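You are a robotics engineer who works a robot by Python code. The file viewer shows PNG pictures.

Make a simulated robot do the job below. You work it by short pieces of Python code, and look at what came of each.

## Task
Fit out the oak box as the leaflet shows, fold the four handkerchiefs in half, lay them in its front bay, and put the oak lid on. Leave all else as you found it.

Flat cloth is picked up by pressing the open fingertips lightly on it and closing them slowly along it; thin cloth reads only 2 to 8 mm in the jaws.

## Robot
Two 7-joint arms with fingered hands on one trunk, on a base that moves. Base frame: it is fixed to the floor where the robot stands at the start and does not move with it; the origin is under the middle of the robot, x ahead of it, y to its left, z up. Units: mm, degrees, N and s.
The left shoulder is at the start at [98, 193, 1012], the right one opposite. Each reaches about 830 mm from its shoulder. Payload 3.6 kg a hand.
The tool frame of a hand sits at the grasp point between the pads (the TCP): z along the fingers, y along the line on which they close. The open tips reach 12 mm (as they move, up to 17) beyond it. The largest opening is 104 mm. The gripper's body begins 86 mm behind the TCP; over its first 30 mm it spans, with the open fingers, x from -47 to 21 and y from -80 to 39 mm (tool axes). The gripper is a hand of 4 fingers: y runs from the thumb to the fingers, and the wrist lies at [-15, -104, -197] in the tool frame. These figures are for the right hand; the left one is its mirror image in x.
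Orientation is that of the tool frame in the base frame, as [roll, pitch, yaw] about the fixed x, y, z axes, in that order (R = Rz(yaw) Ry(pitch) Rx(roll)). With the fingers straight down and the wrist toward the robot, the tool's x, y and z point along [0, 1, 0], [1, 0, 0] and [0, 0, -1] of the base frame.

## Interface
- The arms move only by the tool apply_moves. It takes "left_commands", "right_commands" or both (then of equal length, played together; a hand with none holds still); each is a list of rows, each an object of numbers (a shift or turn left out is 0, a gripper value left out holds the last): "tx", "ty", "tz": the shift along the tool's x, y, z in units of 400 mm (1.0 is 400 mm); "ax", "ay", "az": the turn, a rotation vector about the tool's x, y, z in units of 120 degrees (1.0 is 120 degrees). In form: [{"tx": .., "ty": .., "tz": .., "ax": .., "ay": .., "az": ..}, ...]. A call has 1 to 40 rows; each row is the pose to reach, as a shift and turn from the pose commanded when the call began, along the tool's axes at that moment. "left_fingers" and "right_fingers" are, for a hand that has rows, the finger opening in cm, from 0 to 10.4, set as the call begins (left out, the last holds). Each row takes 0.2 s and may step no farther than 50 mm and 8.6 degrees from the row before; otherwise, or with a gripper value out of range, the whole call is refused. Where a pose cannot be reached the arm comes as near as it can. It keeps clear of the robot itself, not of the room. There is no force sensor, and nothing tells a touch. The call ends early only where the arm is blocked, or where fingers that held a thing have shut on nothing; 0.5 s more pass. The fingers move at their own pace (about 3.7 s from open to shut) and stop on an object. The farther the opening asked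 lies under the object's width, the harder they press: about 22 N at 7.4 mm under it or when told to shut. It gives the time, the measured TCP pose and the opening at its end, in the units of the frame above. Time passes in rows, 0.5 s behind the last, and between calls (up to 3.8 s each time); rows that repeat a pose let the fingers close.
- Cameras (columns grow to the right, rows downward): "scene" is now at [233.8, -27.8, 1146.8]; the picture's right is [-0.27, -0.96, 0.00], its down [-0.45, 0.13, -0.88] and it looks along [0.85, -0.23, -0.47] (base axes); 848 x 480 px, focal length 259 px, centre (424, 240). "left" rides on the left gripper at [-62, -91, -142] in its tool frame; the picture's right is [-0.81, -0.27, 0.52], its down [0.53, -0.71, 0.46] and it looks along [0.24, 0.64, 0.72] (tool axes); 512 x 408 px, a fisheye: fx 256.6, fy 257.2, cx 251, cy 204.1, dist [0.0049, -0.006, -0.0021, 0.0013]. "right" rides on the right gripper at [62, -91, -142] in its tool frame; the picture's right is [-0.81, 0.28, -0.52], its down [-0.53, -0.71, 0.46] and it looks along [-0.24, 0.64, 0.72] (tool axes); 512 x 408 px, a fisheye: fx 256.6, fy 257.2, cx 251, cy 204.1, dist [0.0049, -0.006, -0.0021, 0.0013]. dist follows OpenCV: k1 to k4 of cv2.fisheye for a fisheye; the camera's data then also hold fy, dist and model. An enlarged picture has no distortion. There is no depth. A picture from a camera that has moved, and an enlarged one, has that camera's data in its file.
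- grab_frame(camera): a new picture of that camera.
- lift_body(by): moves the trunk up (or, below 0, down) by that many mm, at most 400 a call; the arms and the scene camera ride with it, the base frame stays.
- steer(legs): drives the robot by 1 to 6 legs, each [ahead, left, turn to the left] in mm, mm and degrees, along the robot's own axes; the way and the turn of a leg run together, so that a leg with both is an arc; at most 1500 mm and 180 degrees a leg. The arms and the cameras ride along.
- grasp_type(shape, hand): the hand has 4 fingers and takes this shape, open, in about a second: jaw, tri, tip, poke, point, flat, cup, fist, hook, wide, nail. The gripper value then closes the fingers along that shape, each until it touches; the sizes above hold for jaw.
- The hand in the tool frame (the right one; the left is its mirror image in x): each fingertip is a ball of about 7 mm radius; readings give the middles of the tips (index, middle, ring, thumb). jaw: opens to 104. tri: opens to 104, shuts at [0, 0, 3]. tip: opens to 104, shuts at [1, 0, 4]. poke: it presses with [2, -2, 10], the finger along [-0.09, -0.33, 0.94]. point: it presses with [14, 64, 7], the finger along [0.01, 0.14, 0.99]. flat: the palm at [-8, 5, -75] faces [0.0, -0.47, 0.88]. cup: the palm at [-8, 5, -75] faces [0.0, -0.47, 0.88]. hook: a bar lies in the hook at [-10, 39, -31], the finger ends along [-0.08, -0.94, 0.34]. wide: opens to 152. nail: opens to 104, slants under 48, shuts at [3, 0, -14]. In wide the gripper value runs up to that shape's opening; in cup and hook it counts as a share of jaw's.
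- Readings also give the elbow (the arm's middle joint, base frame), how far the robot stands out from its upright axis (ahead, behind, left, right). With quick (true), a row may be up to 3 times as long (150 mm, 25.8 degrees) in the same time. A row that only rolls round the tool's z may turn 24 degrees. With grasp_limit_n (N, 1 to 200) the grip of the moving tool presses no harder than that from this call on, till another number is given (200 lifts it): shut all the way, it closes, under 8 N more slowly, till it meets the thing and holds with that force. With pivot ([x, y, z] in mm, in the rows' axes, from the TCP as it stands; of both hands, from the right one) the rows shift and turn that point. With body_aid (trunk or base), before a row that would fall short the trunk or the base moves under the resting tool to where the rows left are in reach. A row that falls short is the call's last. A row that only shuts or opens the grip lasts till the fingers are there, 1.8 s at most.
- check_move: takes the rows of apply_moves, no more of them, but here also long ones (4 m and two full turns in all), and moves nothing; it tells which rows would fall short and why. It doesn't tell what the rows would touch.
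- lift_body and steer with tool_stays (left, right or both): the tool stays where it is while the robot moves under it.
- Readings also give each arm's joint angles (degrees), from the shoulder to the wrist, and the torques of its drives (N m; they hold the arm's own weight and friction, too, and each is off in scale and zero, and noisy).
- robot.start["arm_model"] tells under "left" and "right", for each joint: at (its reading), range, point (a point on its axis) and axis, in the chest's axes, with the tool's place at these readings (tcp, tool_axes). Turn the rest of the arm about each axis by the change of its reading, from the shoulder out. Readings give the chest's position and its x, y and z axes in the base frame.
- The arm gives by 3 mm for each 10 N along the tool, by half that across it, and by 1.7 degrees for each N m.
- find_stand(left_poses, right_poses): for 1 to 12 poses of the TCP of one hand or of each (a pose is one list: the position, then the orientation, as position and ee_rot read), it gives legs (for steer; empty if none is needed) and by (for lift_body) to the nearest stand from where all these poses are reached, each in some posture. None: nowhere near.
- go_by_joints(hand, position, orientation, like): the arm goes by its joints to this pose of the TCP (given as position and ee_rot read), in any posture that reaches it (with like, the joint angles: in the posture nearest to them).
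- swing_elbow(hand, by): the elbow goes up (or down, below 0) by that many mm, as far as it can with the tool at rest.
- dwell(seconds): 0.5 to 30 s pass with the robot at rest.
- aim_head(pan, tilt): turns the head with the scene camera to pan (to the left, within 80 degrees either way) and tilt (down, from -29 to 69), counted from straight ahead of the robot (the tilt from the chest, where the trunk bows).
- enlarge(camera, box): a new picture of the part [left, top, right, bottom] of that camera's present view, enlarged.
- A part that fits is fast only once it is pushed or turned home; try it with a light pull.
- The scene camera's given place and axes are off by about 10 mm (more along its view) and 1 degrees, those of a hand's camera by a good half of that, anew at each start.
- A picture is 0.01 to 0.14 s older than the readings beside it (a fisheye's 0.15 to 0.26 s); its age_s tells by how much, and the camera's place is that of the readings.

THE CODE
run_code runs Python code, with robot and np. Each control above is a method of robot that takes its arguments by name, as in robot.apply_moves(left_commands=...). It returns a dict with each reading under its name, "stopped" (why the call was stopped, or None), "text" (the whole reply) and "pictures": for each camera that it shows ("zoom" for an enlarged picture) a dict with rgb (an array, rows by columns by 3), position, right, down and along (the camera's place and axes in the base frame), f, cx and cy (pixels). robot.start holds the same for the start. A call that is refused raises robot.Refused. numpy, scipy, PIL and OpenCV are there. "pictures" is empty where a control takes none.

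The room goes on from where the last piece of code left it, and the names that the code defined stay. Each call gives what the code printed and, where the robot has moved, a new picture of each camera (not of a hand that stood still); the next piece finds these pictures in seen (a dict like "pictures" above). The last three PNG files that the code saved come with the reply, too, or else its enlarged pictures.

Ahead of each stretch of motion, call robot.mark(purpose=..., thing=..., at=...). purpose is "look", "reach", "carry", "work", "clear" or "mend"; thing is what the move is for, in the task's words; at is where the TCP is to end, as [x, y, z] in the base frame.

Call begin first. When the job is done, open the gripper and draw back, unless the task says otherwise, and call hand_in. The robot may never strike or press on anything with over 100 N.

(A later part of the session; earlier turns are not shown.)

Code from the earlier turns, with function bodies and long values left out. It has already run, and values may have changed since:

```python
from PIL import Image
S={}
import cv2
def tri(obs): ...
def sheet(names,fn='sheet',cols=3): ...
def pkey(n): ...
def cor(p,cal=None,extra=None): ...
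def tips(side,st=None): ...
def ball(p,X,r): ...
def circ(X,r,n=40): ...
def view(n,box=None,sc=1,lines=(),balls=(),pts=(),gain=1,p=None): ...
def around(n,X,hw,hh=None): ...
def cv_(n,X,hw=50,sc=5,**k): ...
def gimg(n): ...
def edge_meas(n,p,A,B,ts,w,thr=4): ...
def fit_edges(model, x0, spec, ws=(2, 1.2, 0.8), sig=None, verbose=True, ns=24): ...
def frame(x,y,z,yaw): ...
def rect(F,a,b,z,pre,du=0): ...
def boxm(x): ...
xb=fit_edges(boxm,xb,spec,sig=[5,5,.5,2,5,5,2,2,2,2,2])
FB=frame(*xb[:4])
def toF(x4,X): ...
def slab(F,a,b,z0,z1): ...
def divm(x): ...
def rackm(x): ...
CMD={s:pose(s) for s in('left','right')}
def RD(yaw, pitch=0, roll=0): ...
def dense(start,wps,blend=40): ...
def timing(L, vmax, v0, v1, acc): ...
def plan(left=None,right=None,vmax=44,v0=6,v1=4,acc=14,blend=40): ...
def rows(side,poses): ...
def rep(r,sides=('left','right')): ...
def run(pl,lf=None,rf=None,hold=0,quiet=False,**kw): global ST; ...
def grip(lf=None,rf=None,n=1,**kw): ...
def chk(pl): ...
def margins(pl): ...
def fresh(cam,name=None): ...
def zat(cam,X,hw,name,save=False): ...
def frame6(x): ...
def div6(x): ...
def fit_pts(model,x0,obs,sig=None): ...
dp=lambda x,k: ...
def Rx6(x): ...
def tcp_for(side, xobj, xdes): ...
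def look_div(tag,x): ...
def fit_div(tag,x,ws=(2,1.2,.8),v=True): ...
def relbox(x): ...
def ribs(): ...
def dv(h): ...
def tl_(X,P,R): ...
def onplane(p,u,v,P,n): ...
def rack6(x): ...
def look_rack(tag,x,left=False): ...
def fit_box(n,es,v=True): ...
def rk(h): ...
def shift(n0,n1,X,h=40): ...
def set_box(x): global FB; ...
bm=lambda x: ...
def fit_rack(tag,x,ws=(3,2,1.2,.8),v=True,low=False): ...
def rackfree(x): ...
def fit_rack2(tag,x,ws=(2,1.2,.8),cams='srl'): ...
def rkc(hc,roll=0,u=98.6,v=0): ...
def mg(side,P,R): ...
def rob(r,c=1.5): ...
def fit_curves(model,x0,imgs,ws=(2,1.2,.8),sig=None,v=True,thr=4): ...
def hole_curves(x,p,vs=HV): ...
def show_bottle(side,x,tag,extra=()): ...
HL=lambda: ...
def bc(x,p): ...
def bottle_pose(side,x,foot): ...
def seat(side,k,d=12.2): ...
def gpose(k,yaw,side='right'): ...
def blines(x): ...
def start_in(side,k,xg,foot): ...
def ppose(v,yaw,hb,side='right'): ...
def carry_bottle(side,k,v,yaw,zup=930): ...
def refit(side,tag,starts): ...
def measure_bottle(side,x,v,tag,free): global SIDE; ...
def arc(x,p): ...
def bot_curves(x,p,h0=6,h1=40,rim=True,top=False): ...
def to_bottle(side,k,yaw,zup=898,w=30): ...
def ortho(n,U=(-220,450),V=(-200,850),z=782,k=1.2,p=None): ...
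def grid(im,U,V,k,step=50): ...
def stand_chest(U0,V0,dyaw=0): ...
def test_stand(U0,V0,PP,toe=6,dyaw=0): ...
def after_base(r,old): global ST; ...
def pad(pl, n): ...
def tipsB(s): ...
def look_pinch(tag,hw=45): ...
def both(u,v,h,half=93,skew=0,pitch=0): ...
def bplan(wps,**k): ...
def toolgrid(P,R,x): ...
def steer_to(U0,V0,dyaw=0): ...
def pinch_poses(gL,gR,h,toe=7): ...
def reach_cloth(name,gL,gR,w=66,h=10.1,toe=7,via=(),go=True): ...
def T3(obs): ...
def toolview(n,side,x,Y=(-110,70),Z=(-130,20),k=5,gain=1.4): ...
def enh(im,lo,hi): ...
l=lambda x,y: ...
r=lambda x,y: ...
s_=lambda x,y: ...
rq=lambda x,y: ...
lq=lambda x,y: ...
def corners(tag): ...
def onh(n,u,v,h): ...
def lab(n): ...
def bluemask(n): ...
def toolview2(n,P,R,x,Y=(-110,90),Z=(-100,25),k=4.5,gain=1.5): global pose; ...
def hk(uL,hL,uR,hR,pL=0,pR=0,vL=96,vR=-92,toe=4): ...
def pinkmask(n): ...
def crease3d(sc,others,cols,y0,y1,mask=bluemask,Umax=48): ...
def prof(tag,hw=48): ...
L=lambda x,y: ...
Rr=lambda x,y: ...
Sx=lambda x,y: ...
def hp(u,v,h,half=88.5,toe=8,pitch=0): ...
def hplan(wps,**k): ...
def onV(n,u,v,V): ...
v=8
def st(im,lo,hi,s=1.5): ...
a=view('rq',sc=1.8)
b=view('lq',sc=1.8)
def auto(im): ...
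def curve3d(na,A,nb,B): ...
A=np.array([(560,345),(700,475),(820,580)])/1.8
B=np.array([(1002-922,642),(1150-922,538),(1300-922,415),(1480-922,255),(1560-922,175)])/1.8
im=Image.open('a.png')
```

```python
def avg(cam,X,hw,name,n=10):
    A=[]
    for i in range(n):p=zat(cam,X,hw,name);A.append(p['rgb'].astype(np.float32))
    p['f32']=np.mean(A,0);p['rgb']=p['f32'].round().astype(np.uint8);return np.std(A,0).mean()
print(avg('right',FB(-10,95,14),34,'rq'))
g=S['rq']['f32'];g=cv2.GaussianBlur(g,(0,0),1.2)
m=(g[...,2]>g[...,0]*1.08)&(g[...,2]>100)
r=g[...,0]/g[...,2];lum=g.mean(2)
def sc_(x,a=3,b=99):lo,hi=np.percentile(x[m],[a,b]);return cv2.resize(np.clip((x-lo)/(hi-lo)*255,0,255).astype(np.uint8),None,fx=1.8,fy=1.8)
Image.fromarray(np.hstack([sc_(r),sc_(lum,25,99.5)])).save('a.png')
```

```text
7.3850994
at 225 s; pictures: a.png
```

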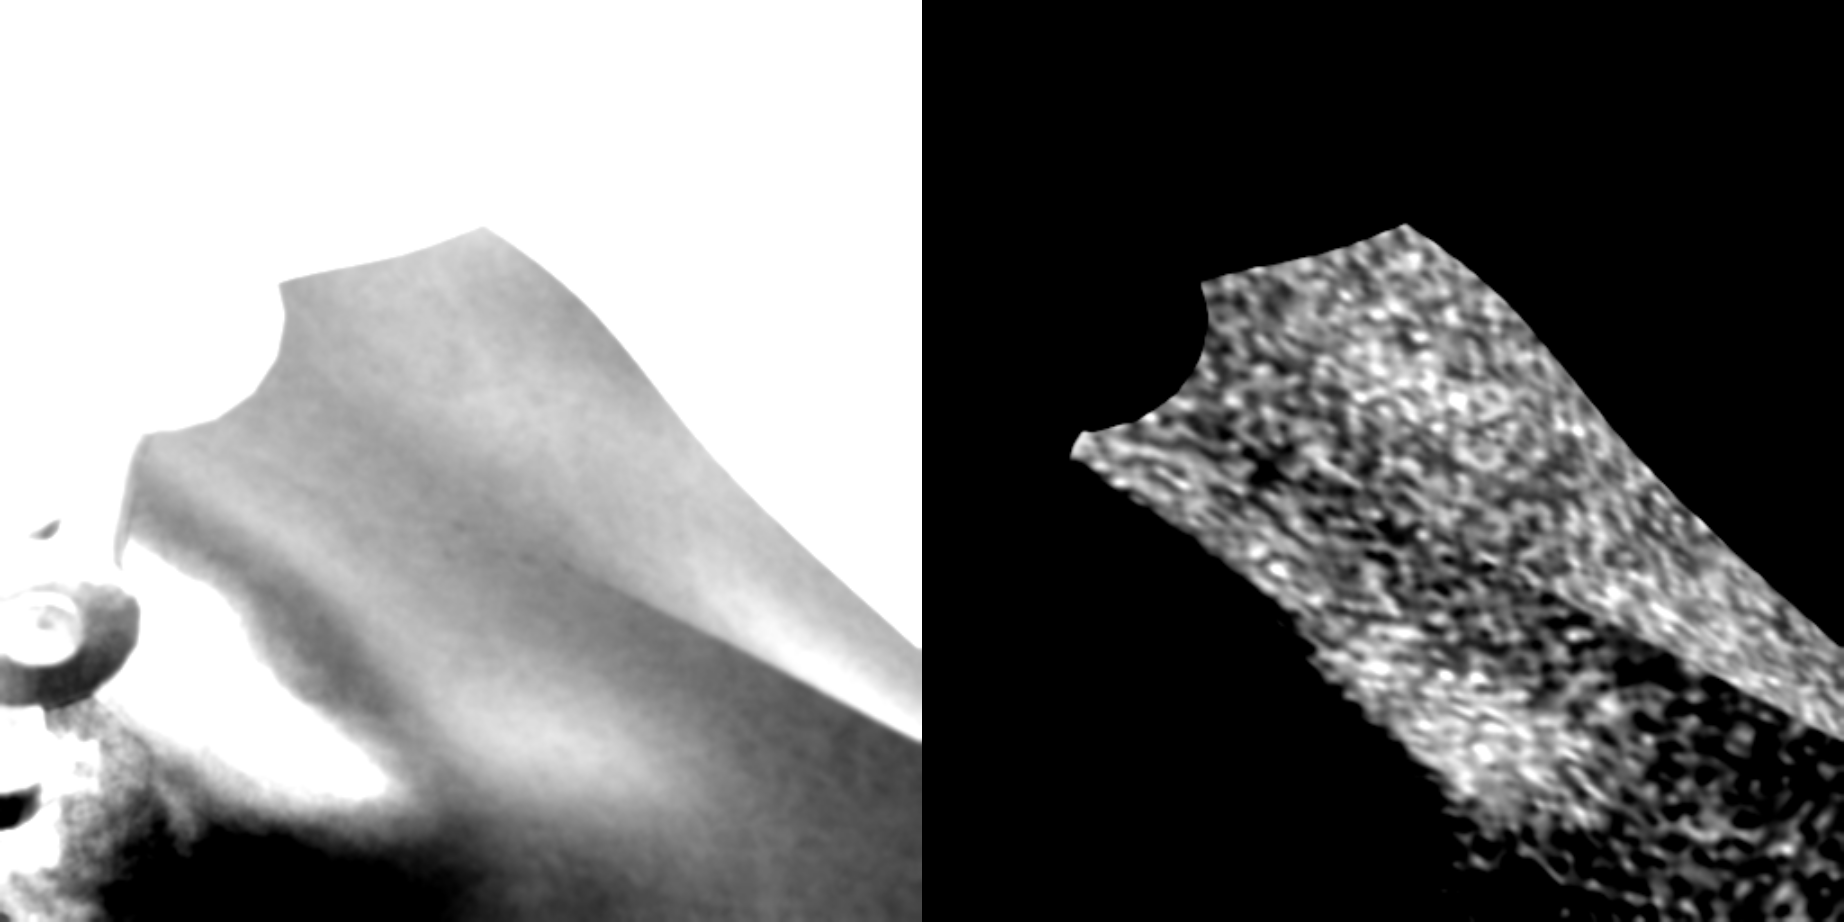

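```python
pl=hplan([(-58,v,62),(-18,v,102),(12,v,128),(30,v,132)],vmax=20,v0=5,v1=5,acc=5,blend=15)
keep=dict(CMD)
for s in pl:CMD[s]=pl[s][-1]
p2=hplan([(22,v,118),(0,v,96),(-30,v,67),(-55,v,43),(-69,v,30)],vmax=14,v0=5,v1=3,acc=4,blend=12)
CMD.update(keep)
pl={s:pl[s]+p2[s] for s in pl};margins(pl)
robot.mark(purpose="mend", thing="blue handkerchief", at=pl['right'][-1][0].tolist())
run(pl)
def look_bay():
    zat('scene',FB(-30,0,30),125,'sc');Image.fromarray(view('sc',gain=1.5,sc=2)).save('a.png')
    zat('right',FB(0,40,15),110,'rc');zat('left',FB(0,-40,15),110,'lc')
    sheet([view('lc',gain=1.6,sc=1.7),view('rc',gain=1.6,sc=1.7)],cols=2,fn='b')
look_bay()
```

```text
left [21, 23, 25, 29, 31, 30, 29, 28, 28, 28, 28, 28, 29, 30, 30, 31, 32, 32, 32, 29, 28, 26, 25, 24] [134.  28. -98. 120.  56. -80.  89.]
right [12, 14, 17, 20, 24, 27, 31, 35, 35, 36, 36, 36, 37, 37, 34, 31, 28, 26, 23, 21, 19, 17, 16, 16] [ 118.   63.  -80.  128. -124.   74. -120.]
left t 230.6 pos [550.5 486.7 811.4] err [ 0.75 -0.71  0.  ] rot [179.9, -0.2, 90.9] w 0.0 q [135.0, 27.9, -99.1, 119.4, 55.9, -79.6, 89.4]
right t 230.6 pos [576.8 312.  811. ] err [-0.   -0.49 -0.4 ] rot [-179.9, -0.2, 106.8] w 0.0 q [118.1, 62.7, -80.3, 128.3, -123.8, 73.9, -119.6]
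at 231 s; pictures: scene, right, left, a.png, b.png
```

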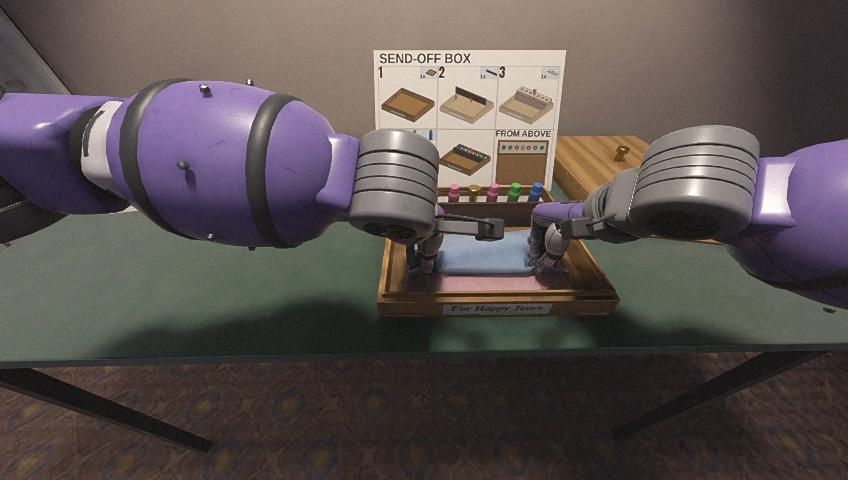

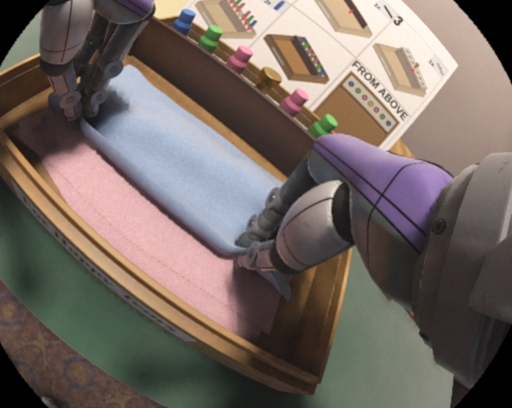

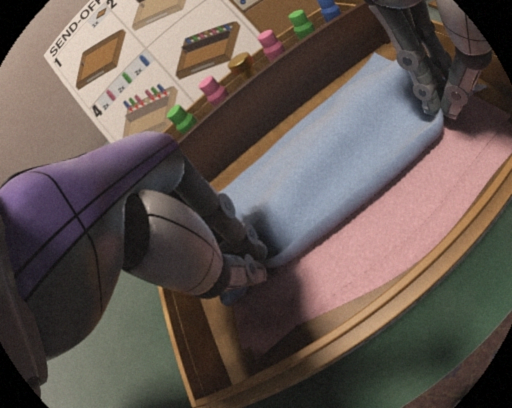

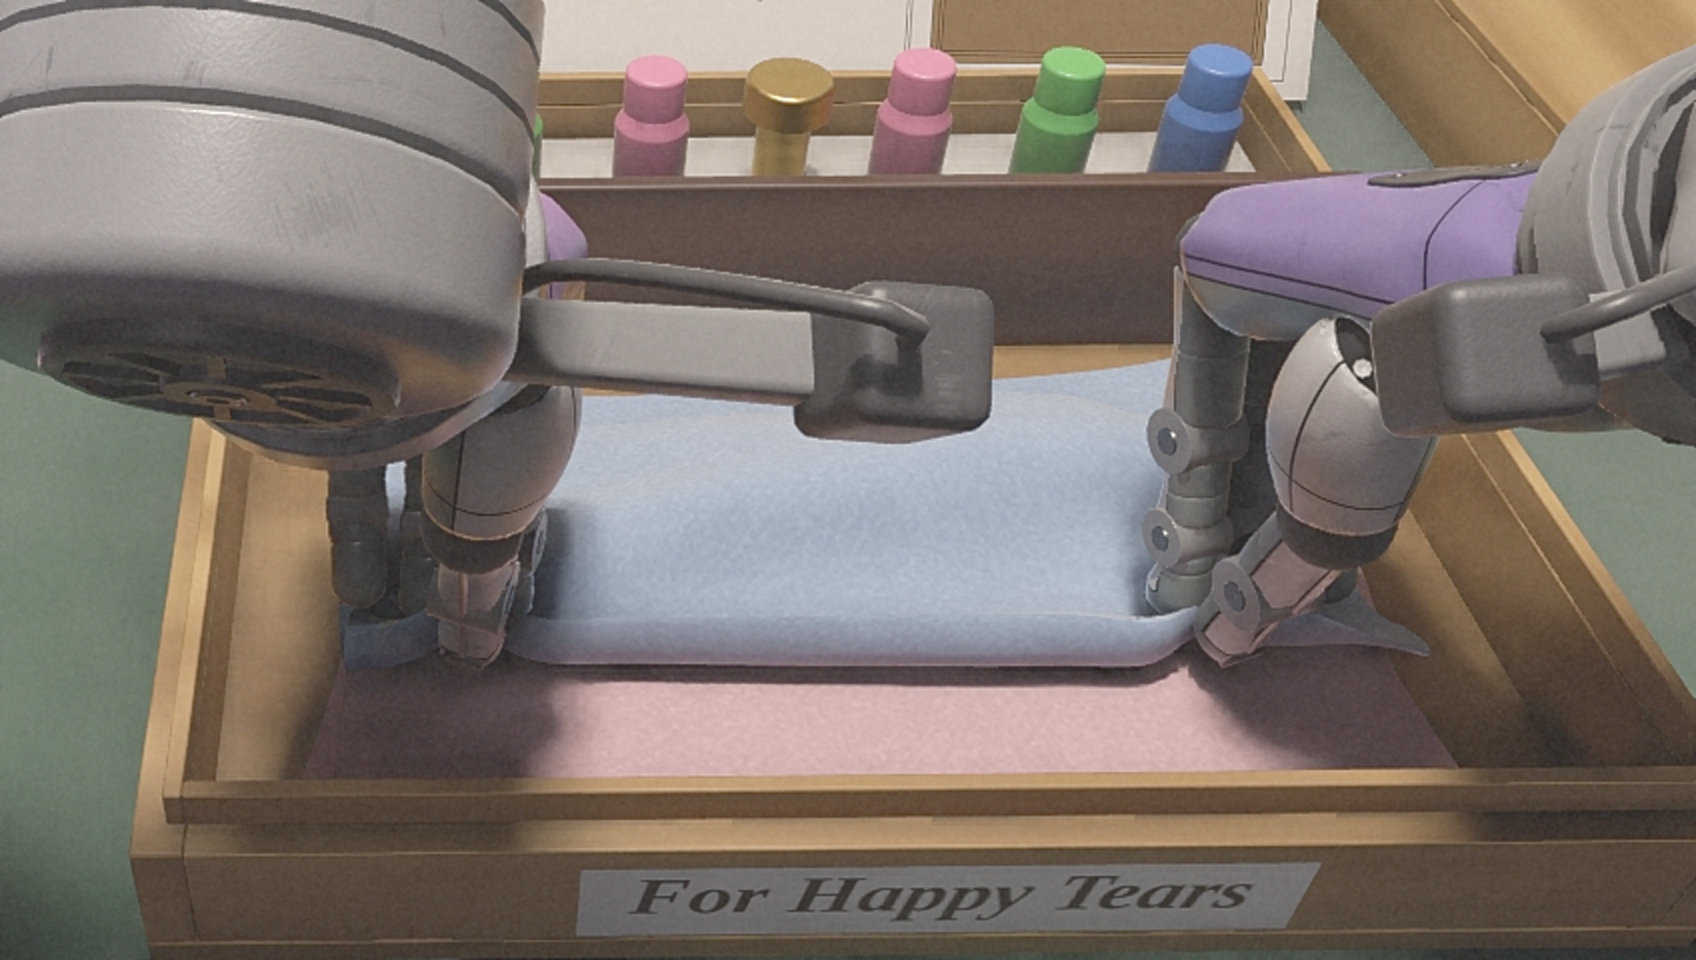

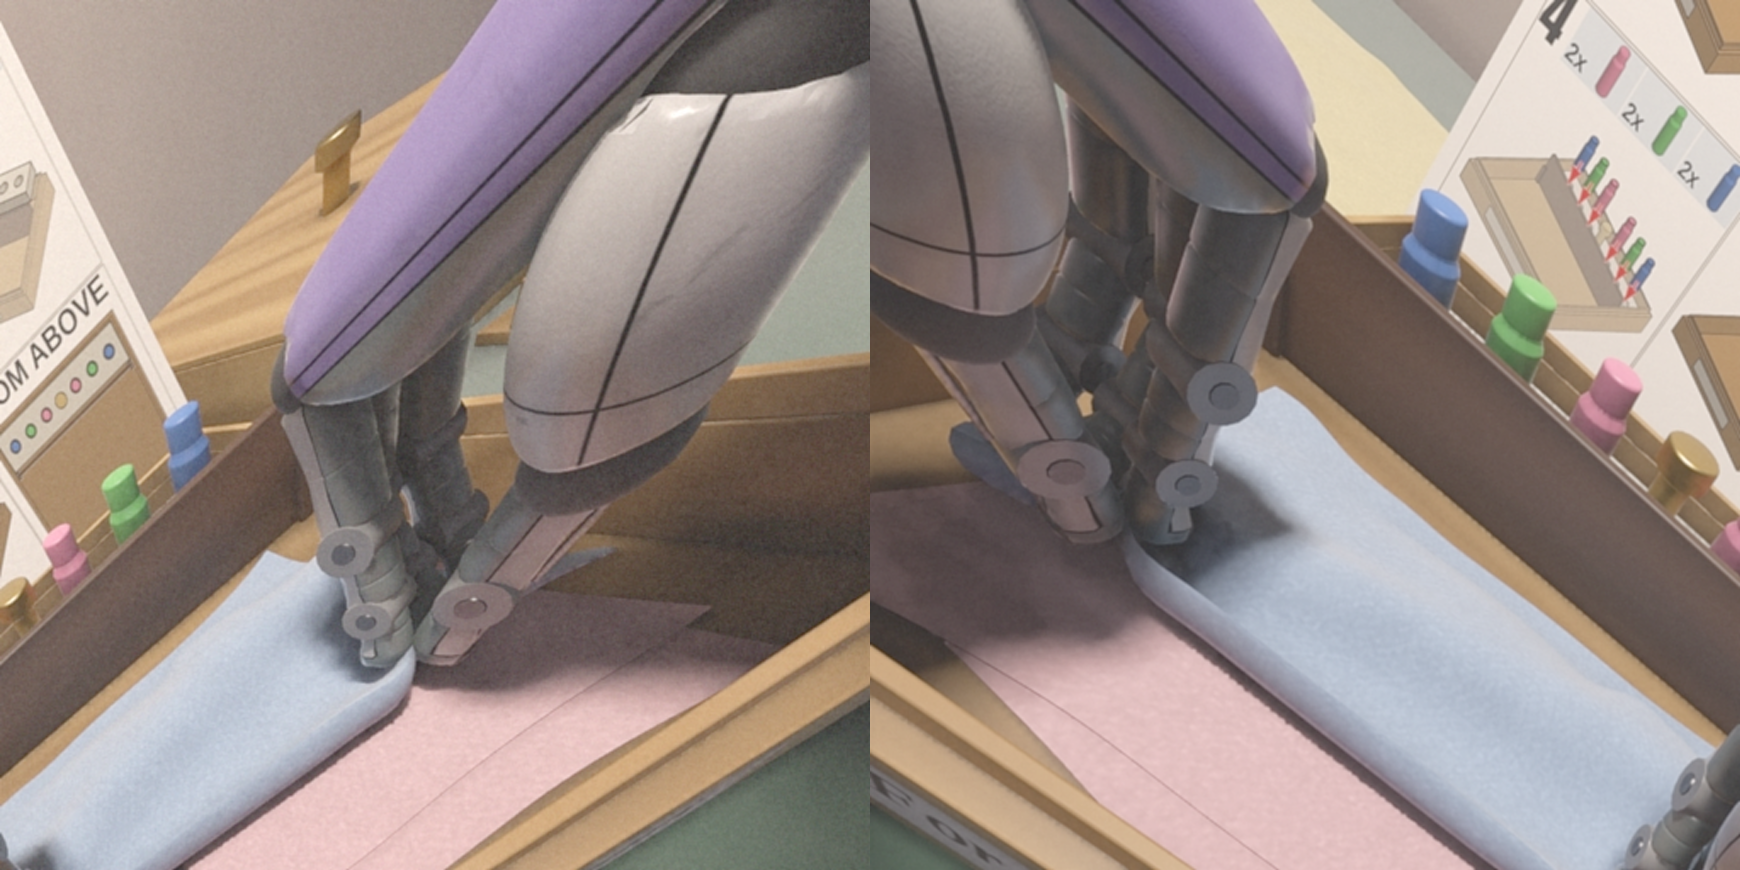

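```python
pl=hplan([(-82,v,26),(-90,v,25)],vmax=7,v0=4,v1=3,acc=3,blend=8);margins(pl)
robot.mark(purpose="carry", thing="blue handkerchief", at=pl['right'][-1][0].tolist())
run(pl)
look_bay()
def ratio(cam,X,hw,name,n=6,sc=1.8):
    avg(cam,X,hw,name,n);g=cv2.GaussianBlur(S[name]['f32'],(0,0),1.0);m=(g[...,2]>g[...,0]*1.08)&(g[...,2]>80);r=g[...,0]/g[...,2]
    lo,hi=np.percentile(r[m],[1,99]);return cv2.resize(np.clip((r-lo)/(hi-lo)*220,0,255).astype(np.uint8),None,fx=sc,fy=sc)
Image.fromarray(np.hstack([ratio('left',FB(0,-50,14),70,'lq'),ratio('right',FB(0,60,14),70,'rq')])).save('c.png')
```

```text
left [23, 22, 21, 20] [135.  28. -99. 124.  55. -82.  93.]
right [15, 13, 12, 11] [ 117.   65.  -81.  133. -125.   75. -117.]
left t 231.8 pos [529.4 483.6 806. ] err [ 0.4 -0.6 -0.4] rot [180.0, -0.2, 90.9] w 0.0 q [134.3, 28.1, -99.1, 123.7, 54.6, -82.0, 92.8]
right t 231.8 pos [556.5 308.8 806. ] err [ 0.45 -0.48 -0.4 ] rot [-179.9, -0.2, 106.8] w 0.0 q [117.0, 64.9, -80.4, 132.8, -125.3, 74.6, -117.2]
at 232 s; pictures: scene, right, left, a.png, b.png, c.png
```

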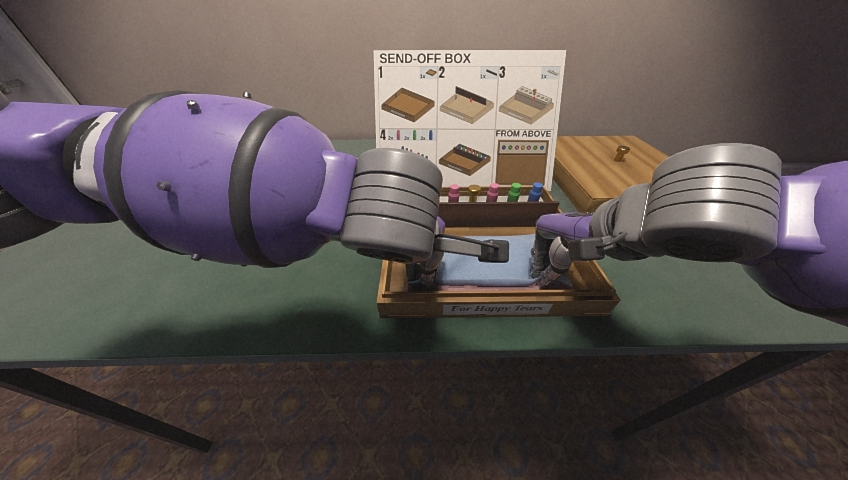

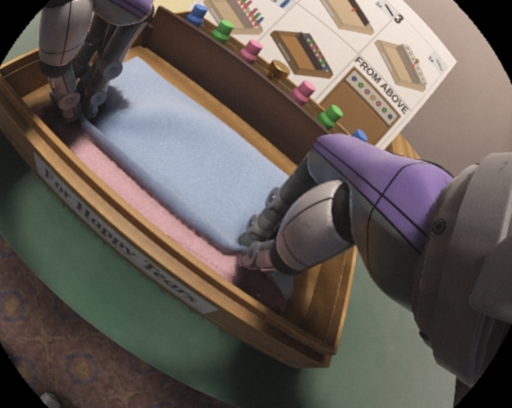

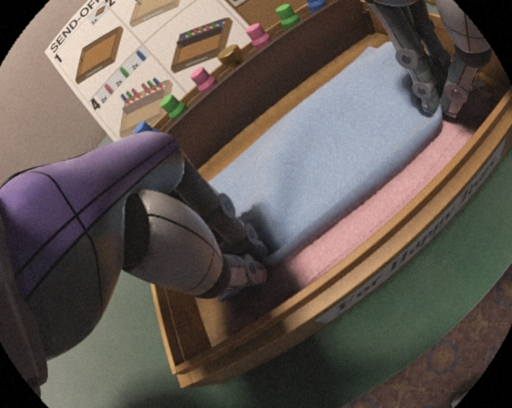

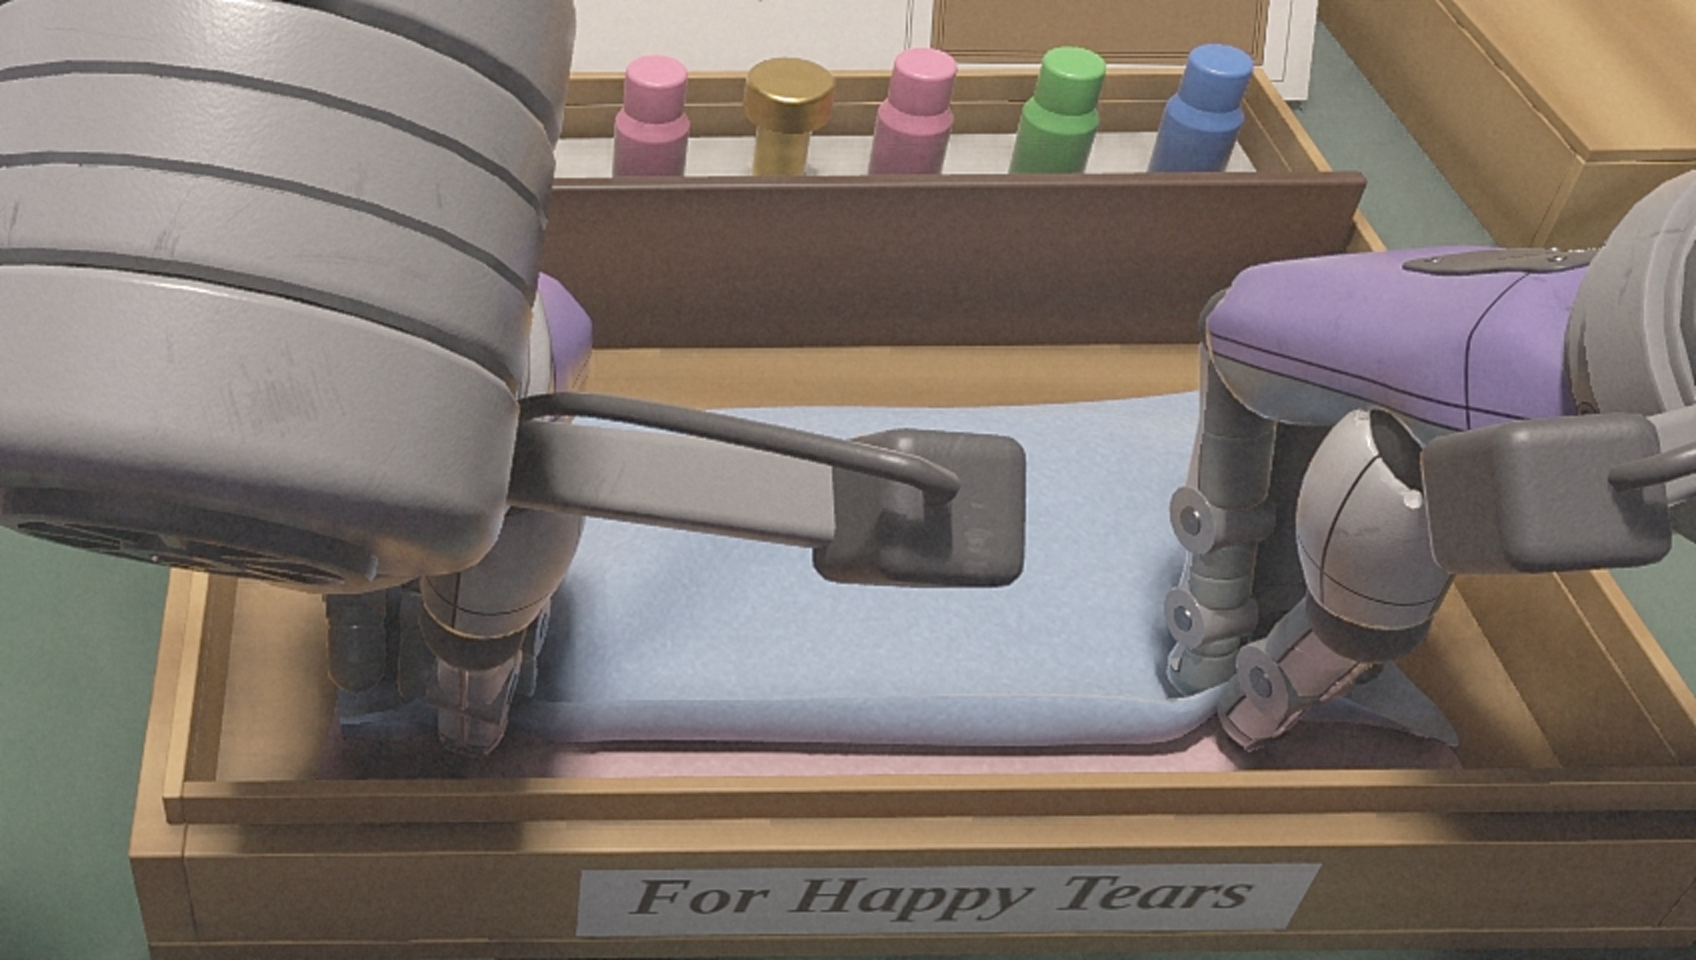

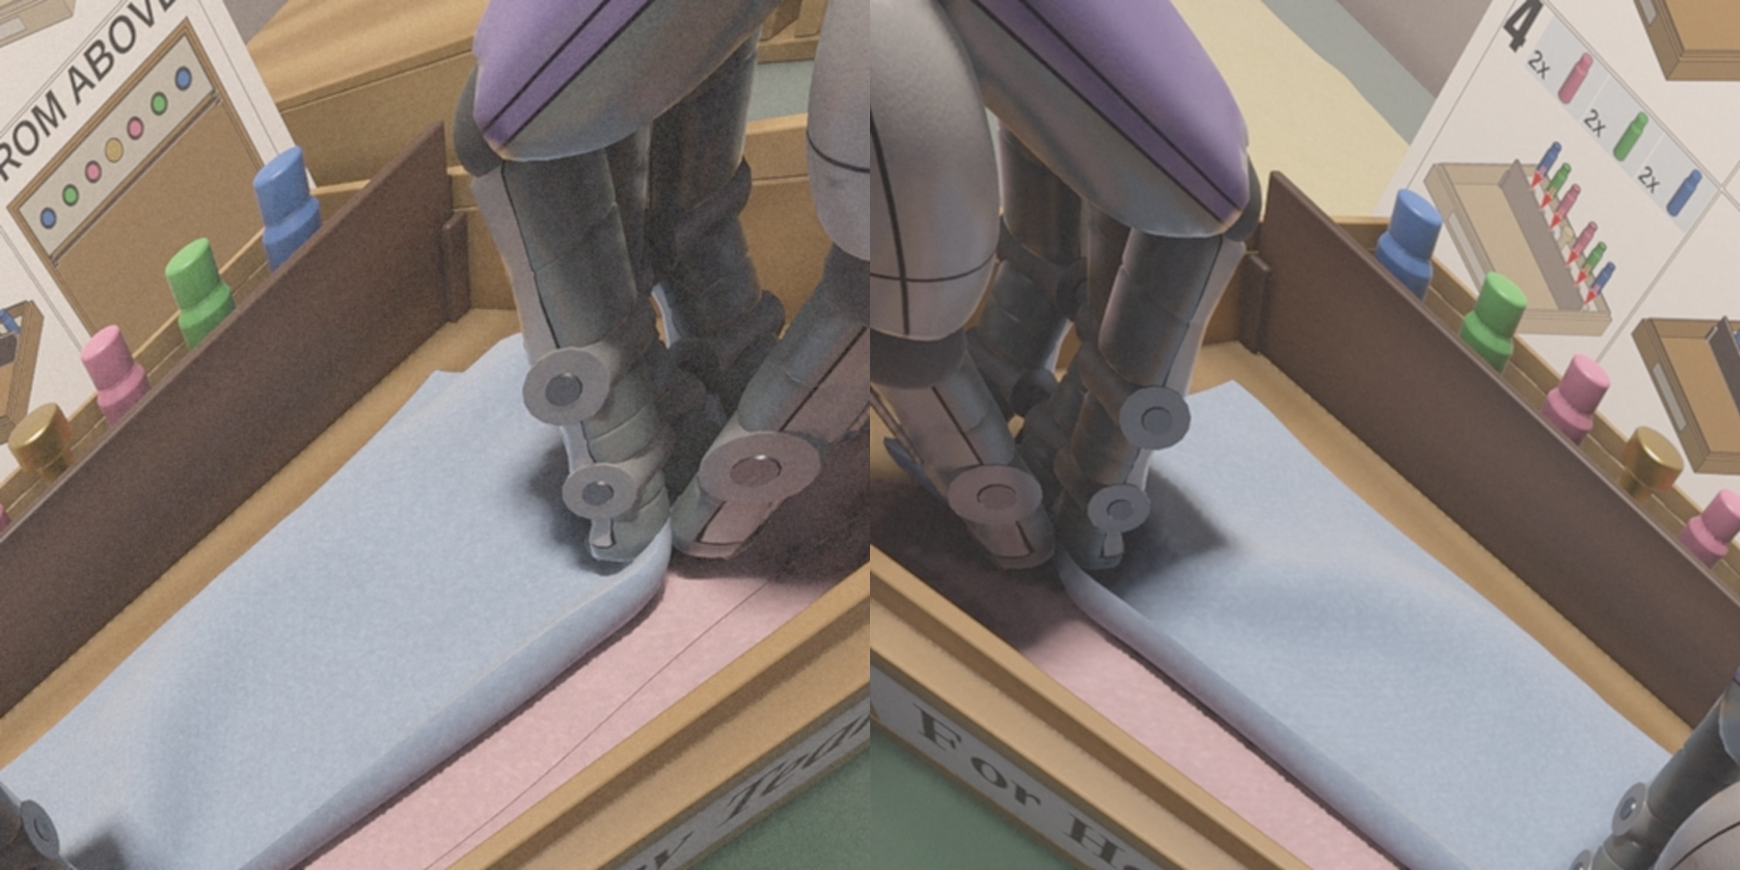

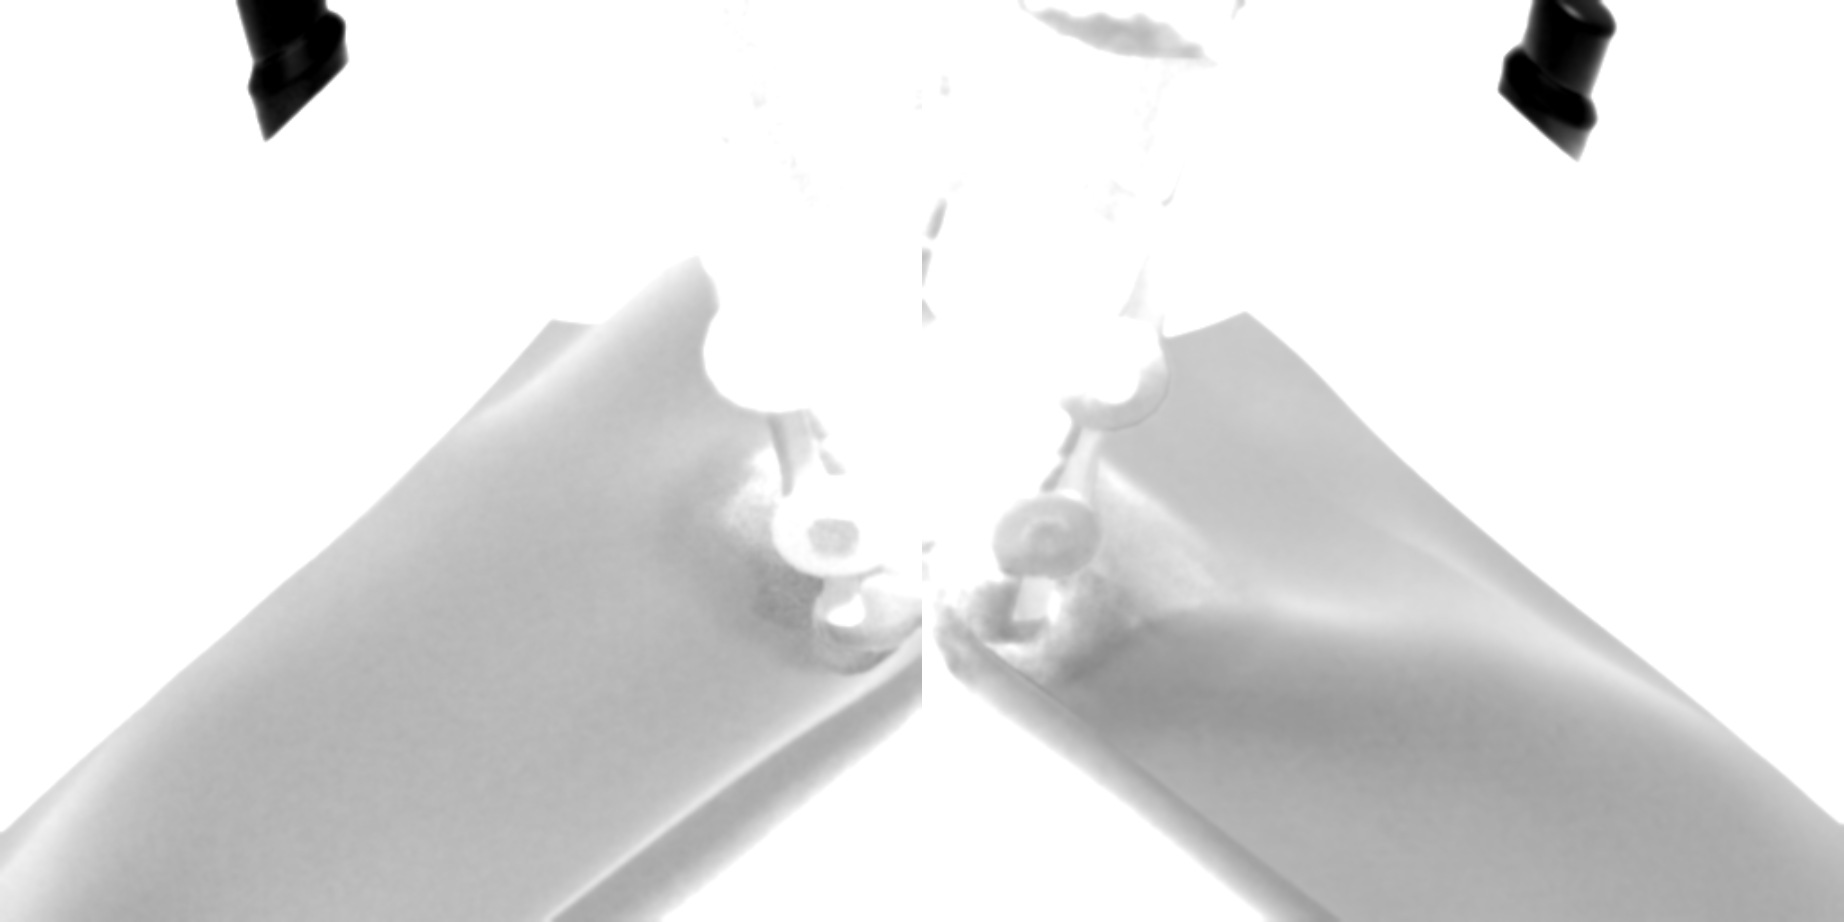

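```python
robot.mark(purpose="clear", thing="blue handkerchief", at=hp(95,v,140)[1][0].tolist())
W=[hp(u,v,h) for u,h in[(-89,25),(-87,25.5),(-85,26.5),(-84,29)]]
keep=dict(CMD);CMD['left'],CMD['right']=W[-1]
p2=hplan([(-80,v,70),(-10,v,128),(95,v,140)],vmax=36,v0=8,v1=5,acc=7,blend=35);CMD.update(keep)
pl={s:[w[i] for w in W]+p2[s] for i,s in enumerate(('left','right'))};margins(pl)
run(pl,lf=22,rf=22)
zat('scene',FB(-30,0,30),125,'sc');Image.fromarray(view('sc',gain=1.5,sc=2)).save('a.png')
fresh('left','lc');fresh('right','rc')
sheet([view('lc',box=(212,158,512,408),gain=1.6,sc=3),view('rc',box=(0,158,300,408),gain=1.6,sc=3)],cols=2,fn='b')
```

```text
left [20, 21, 21, 21, 22, 22, 25, 29, 28, 28, 29, 29, 29, 30, 30] [140.  17. -91.  74.  72. -73.  53.]
right [11, 12, 12, 12, 13, 13, 16, 22, 30, 35, 35, 32, 29, 27, 26] [ 131.   40.  -75.   82. -110.   76. -146.]
left t 235.3 pos [711.9 512.  921.3] err [ 0.07 -0.47 -0.1 ] rot [180.0, -0.2, 90.8] w 22.8 q [140.4, 16.7, -91.4, 73.8, 72.5, -72.4, 53.0]
right t 235.3 pos [739.2 336.7 921.1] err [ 0.32 -0.85 -0.3 ] rot [-179.9, -0.2, 106.9] w 22.1 q [130.7, 40.2, -76.2, 82.2, -109.6, 75.3, -146.3]
at 235 s; pictures: scene, right, left, a.png, b.png
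```

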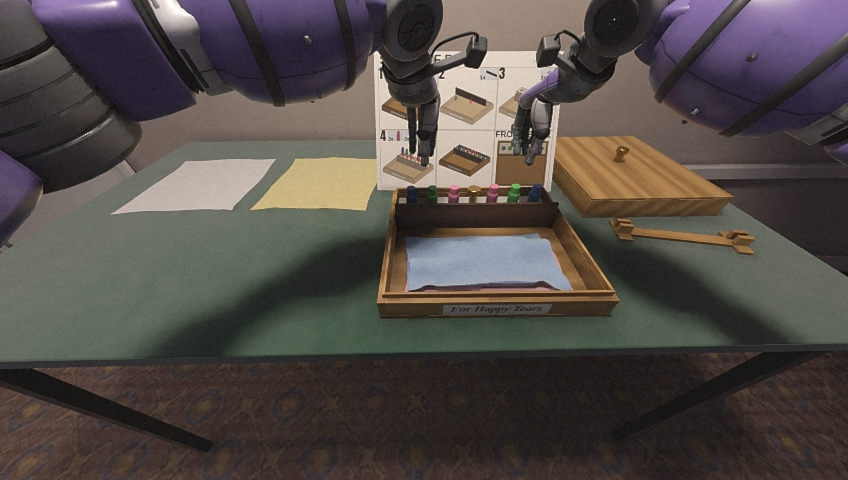

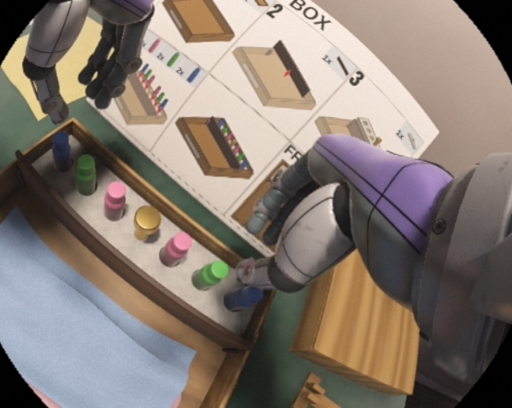

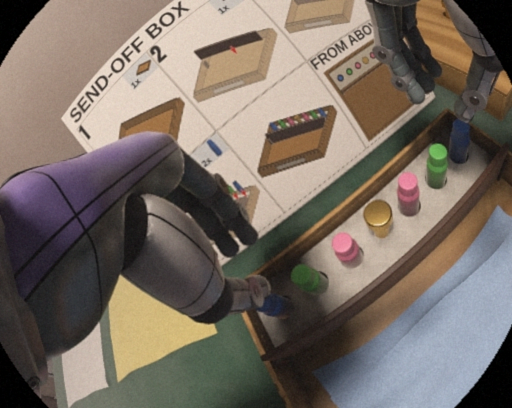

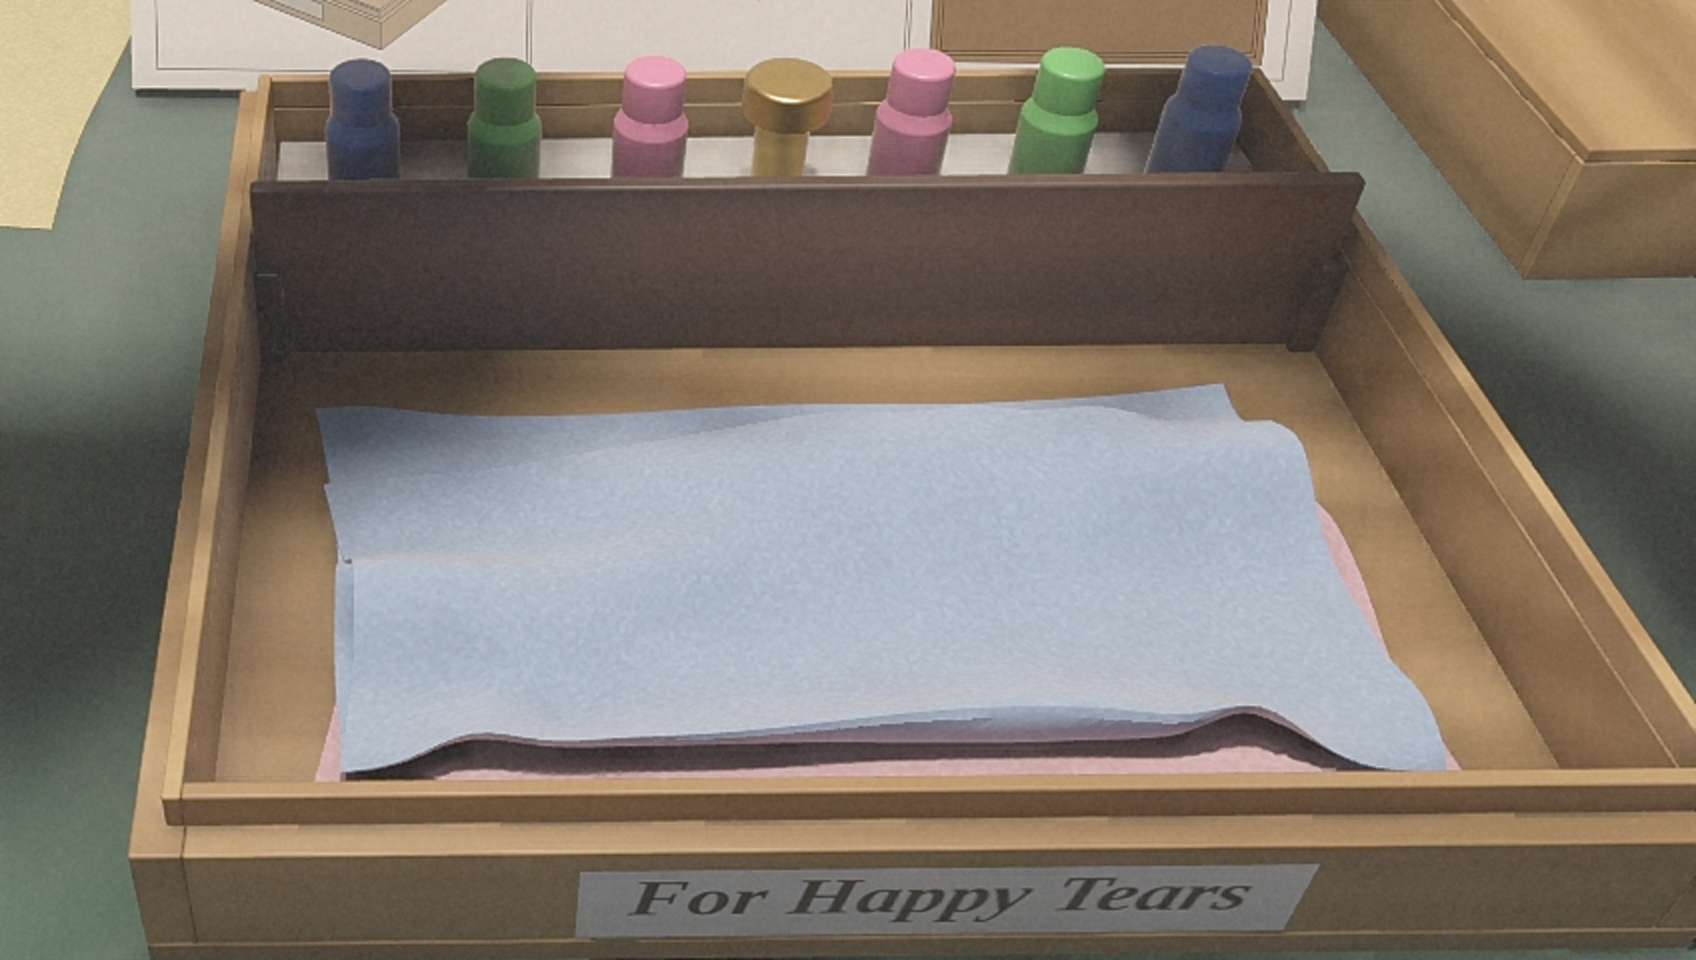

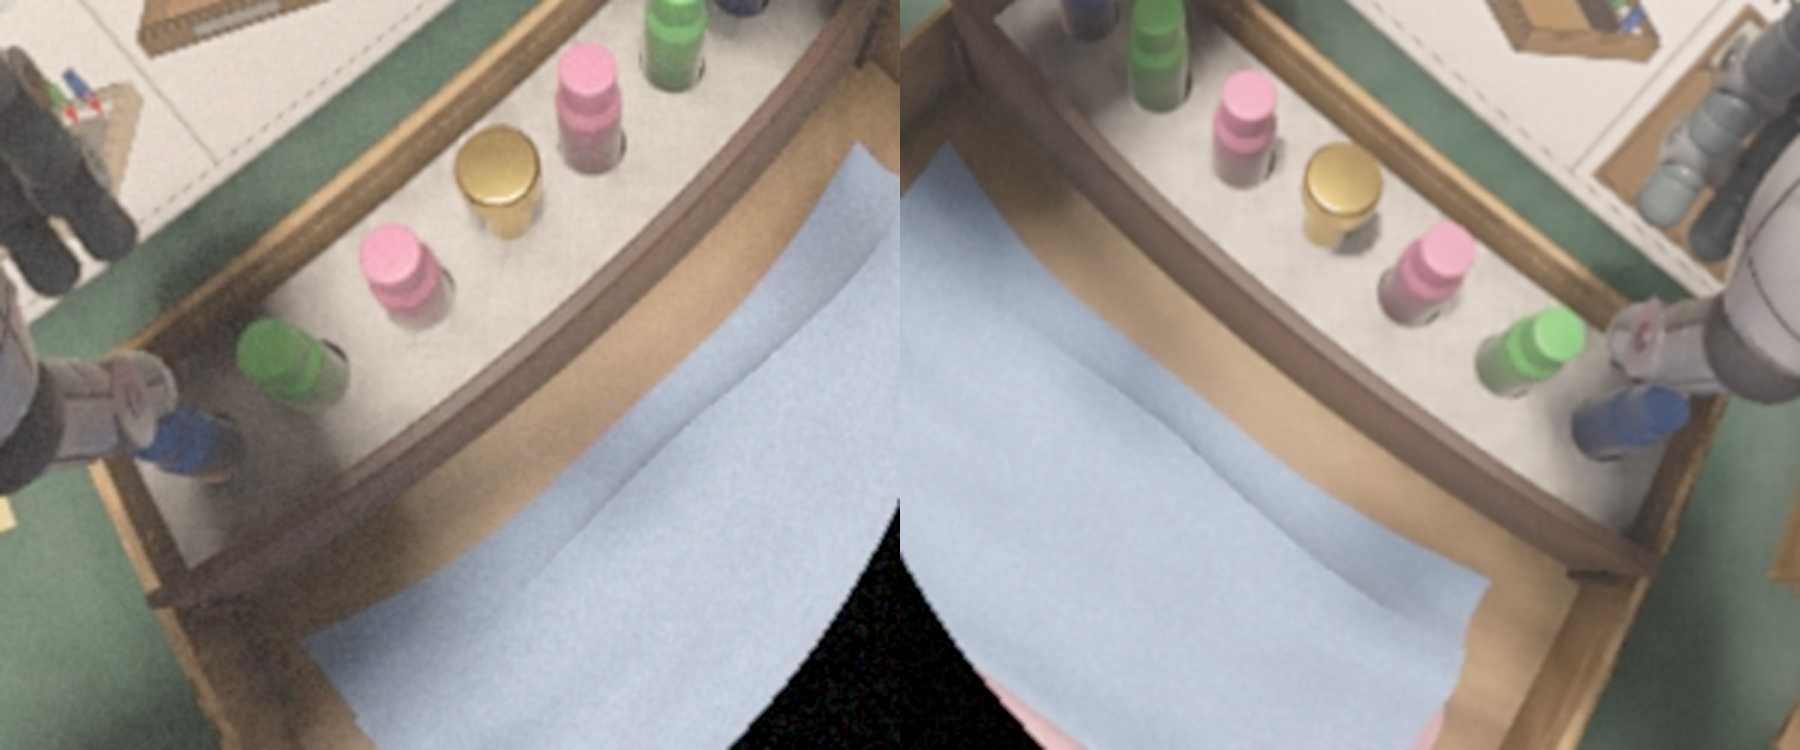

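```python
L=lambda x,y:('lc',212+x/3,158+y/3);Rr=lambda x,y:('rc',(x-900)/3,158+y/3);Sx=lambda x,y:('sc',x/2,y/2)
print('bot L',T3([Sx(316,408),L(302,641),Rr(947,143)]))
print('bot R',T3([Sx(1224,384),L(857,143),Rr(1491,581)]))
print('top L',T3([Sx(324,485),L(355,720)]))
print('top R',T3([Sx(1265,421),Rr(1466,650)]))
zat('right',FB(0,-120,15),42,'rq');zat('left',FB(10,120,15),42,'lq');zat('scene',FB(-10,-120,15),36,'sq');zat('scene',FB(-20,120,15),36,'sq2')
sheet([view('lq',gain=1.2,sc=1.6),view('rq',gain=1.2,sc=1.6)],cols=2,fn='a');sheet([view('sq2',gain=1.2),view('sq',gain=1.2)],cols=2,fn='b')
```

```text
bot L (array([ 24.6, 137.4,   7.7]), [0.6, 0.4, 0.4])
bot R (array([  30.5, -121.7,    8.9]), [0.5, 0.6, 0.5])
top L (array([ -9.8, 133.8,  10.6]), [0.2, 0.2])
top R (array([   3. , -121.7,   19.4]), [0.6, 0.6])
at 235 s; pictures: a.png, b.png
```

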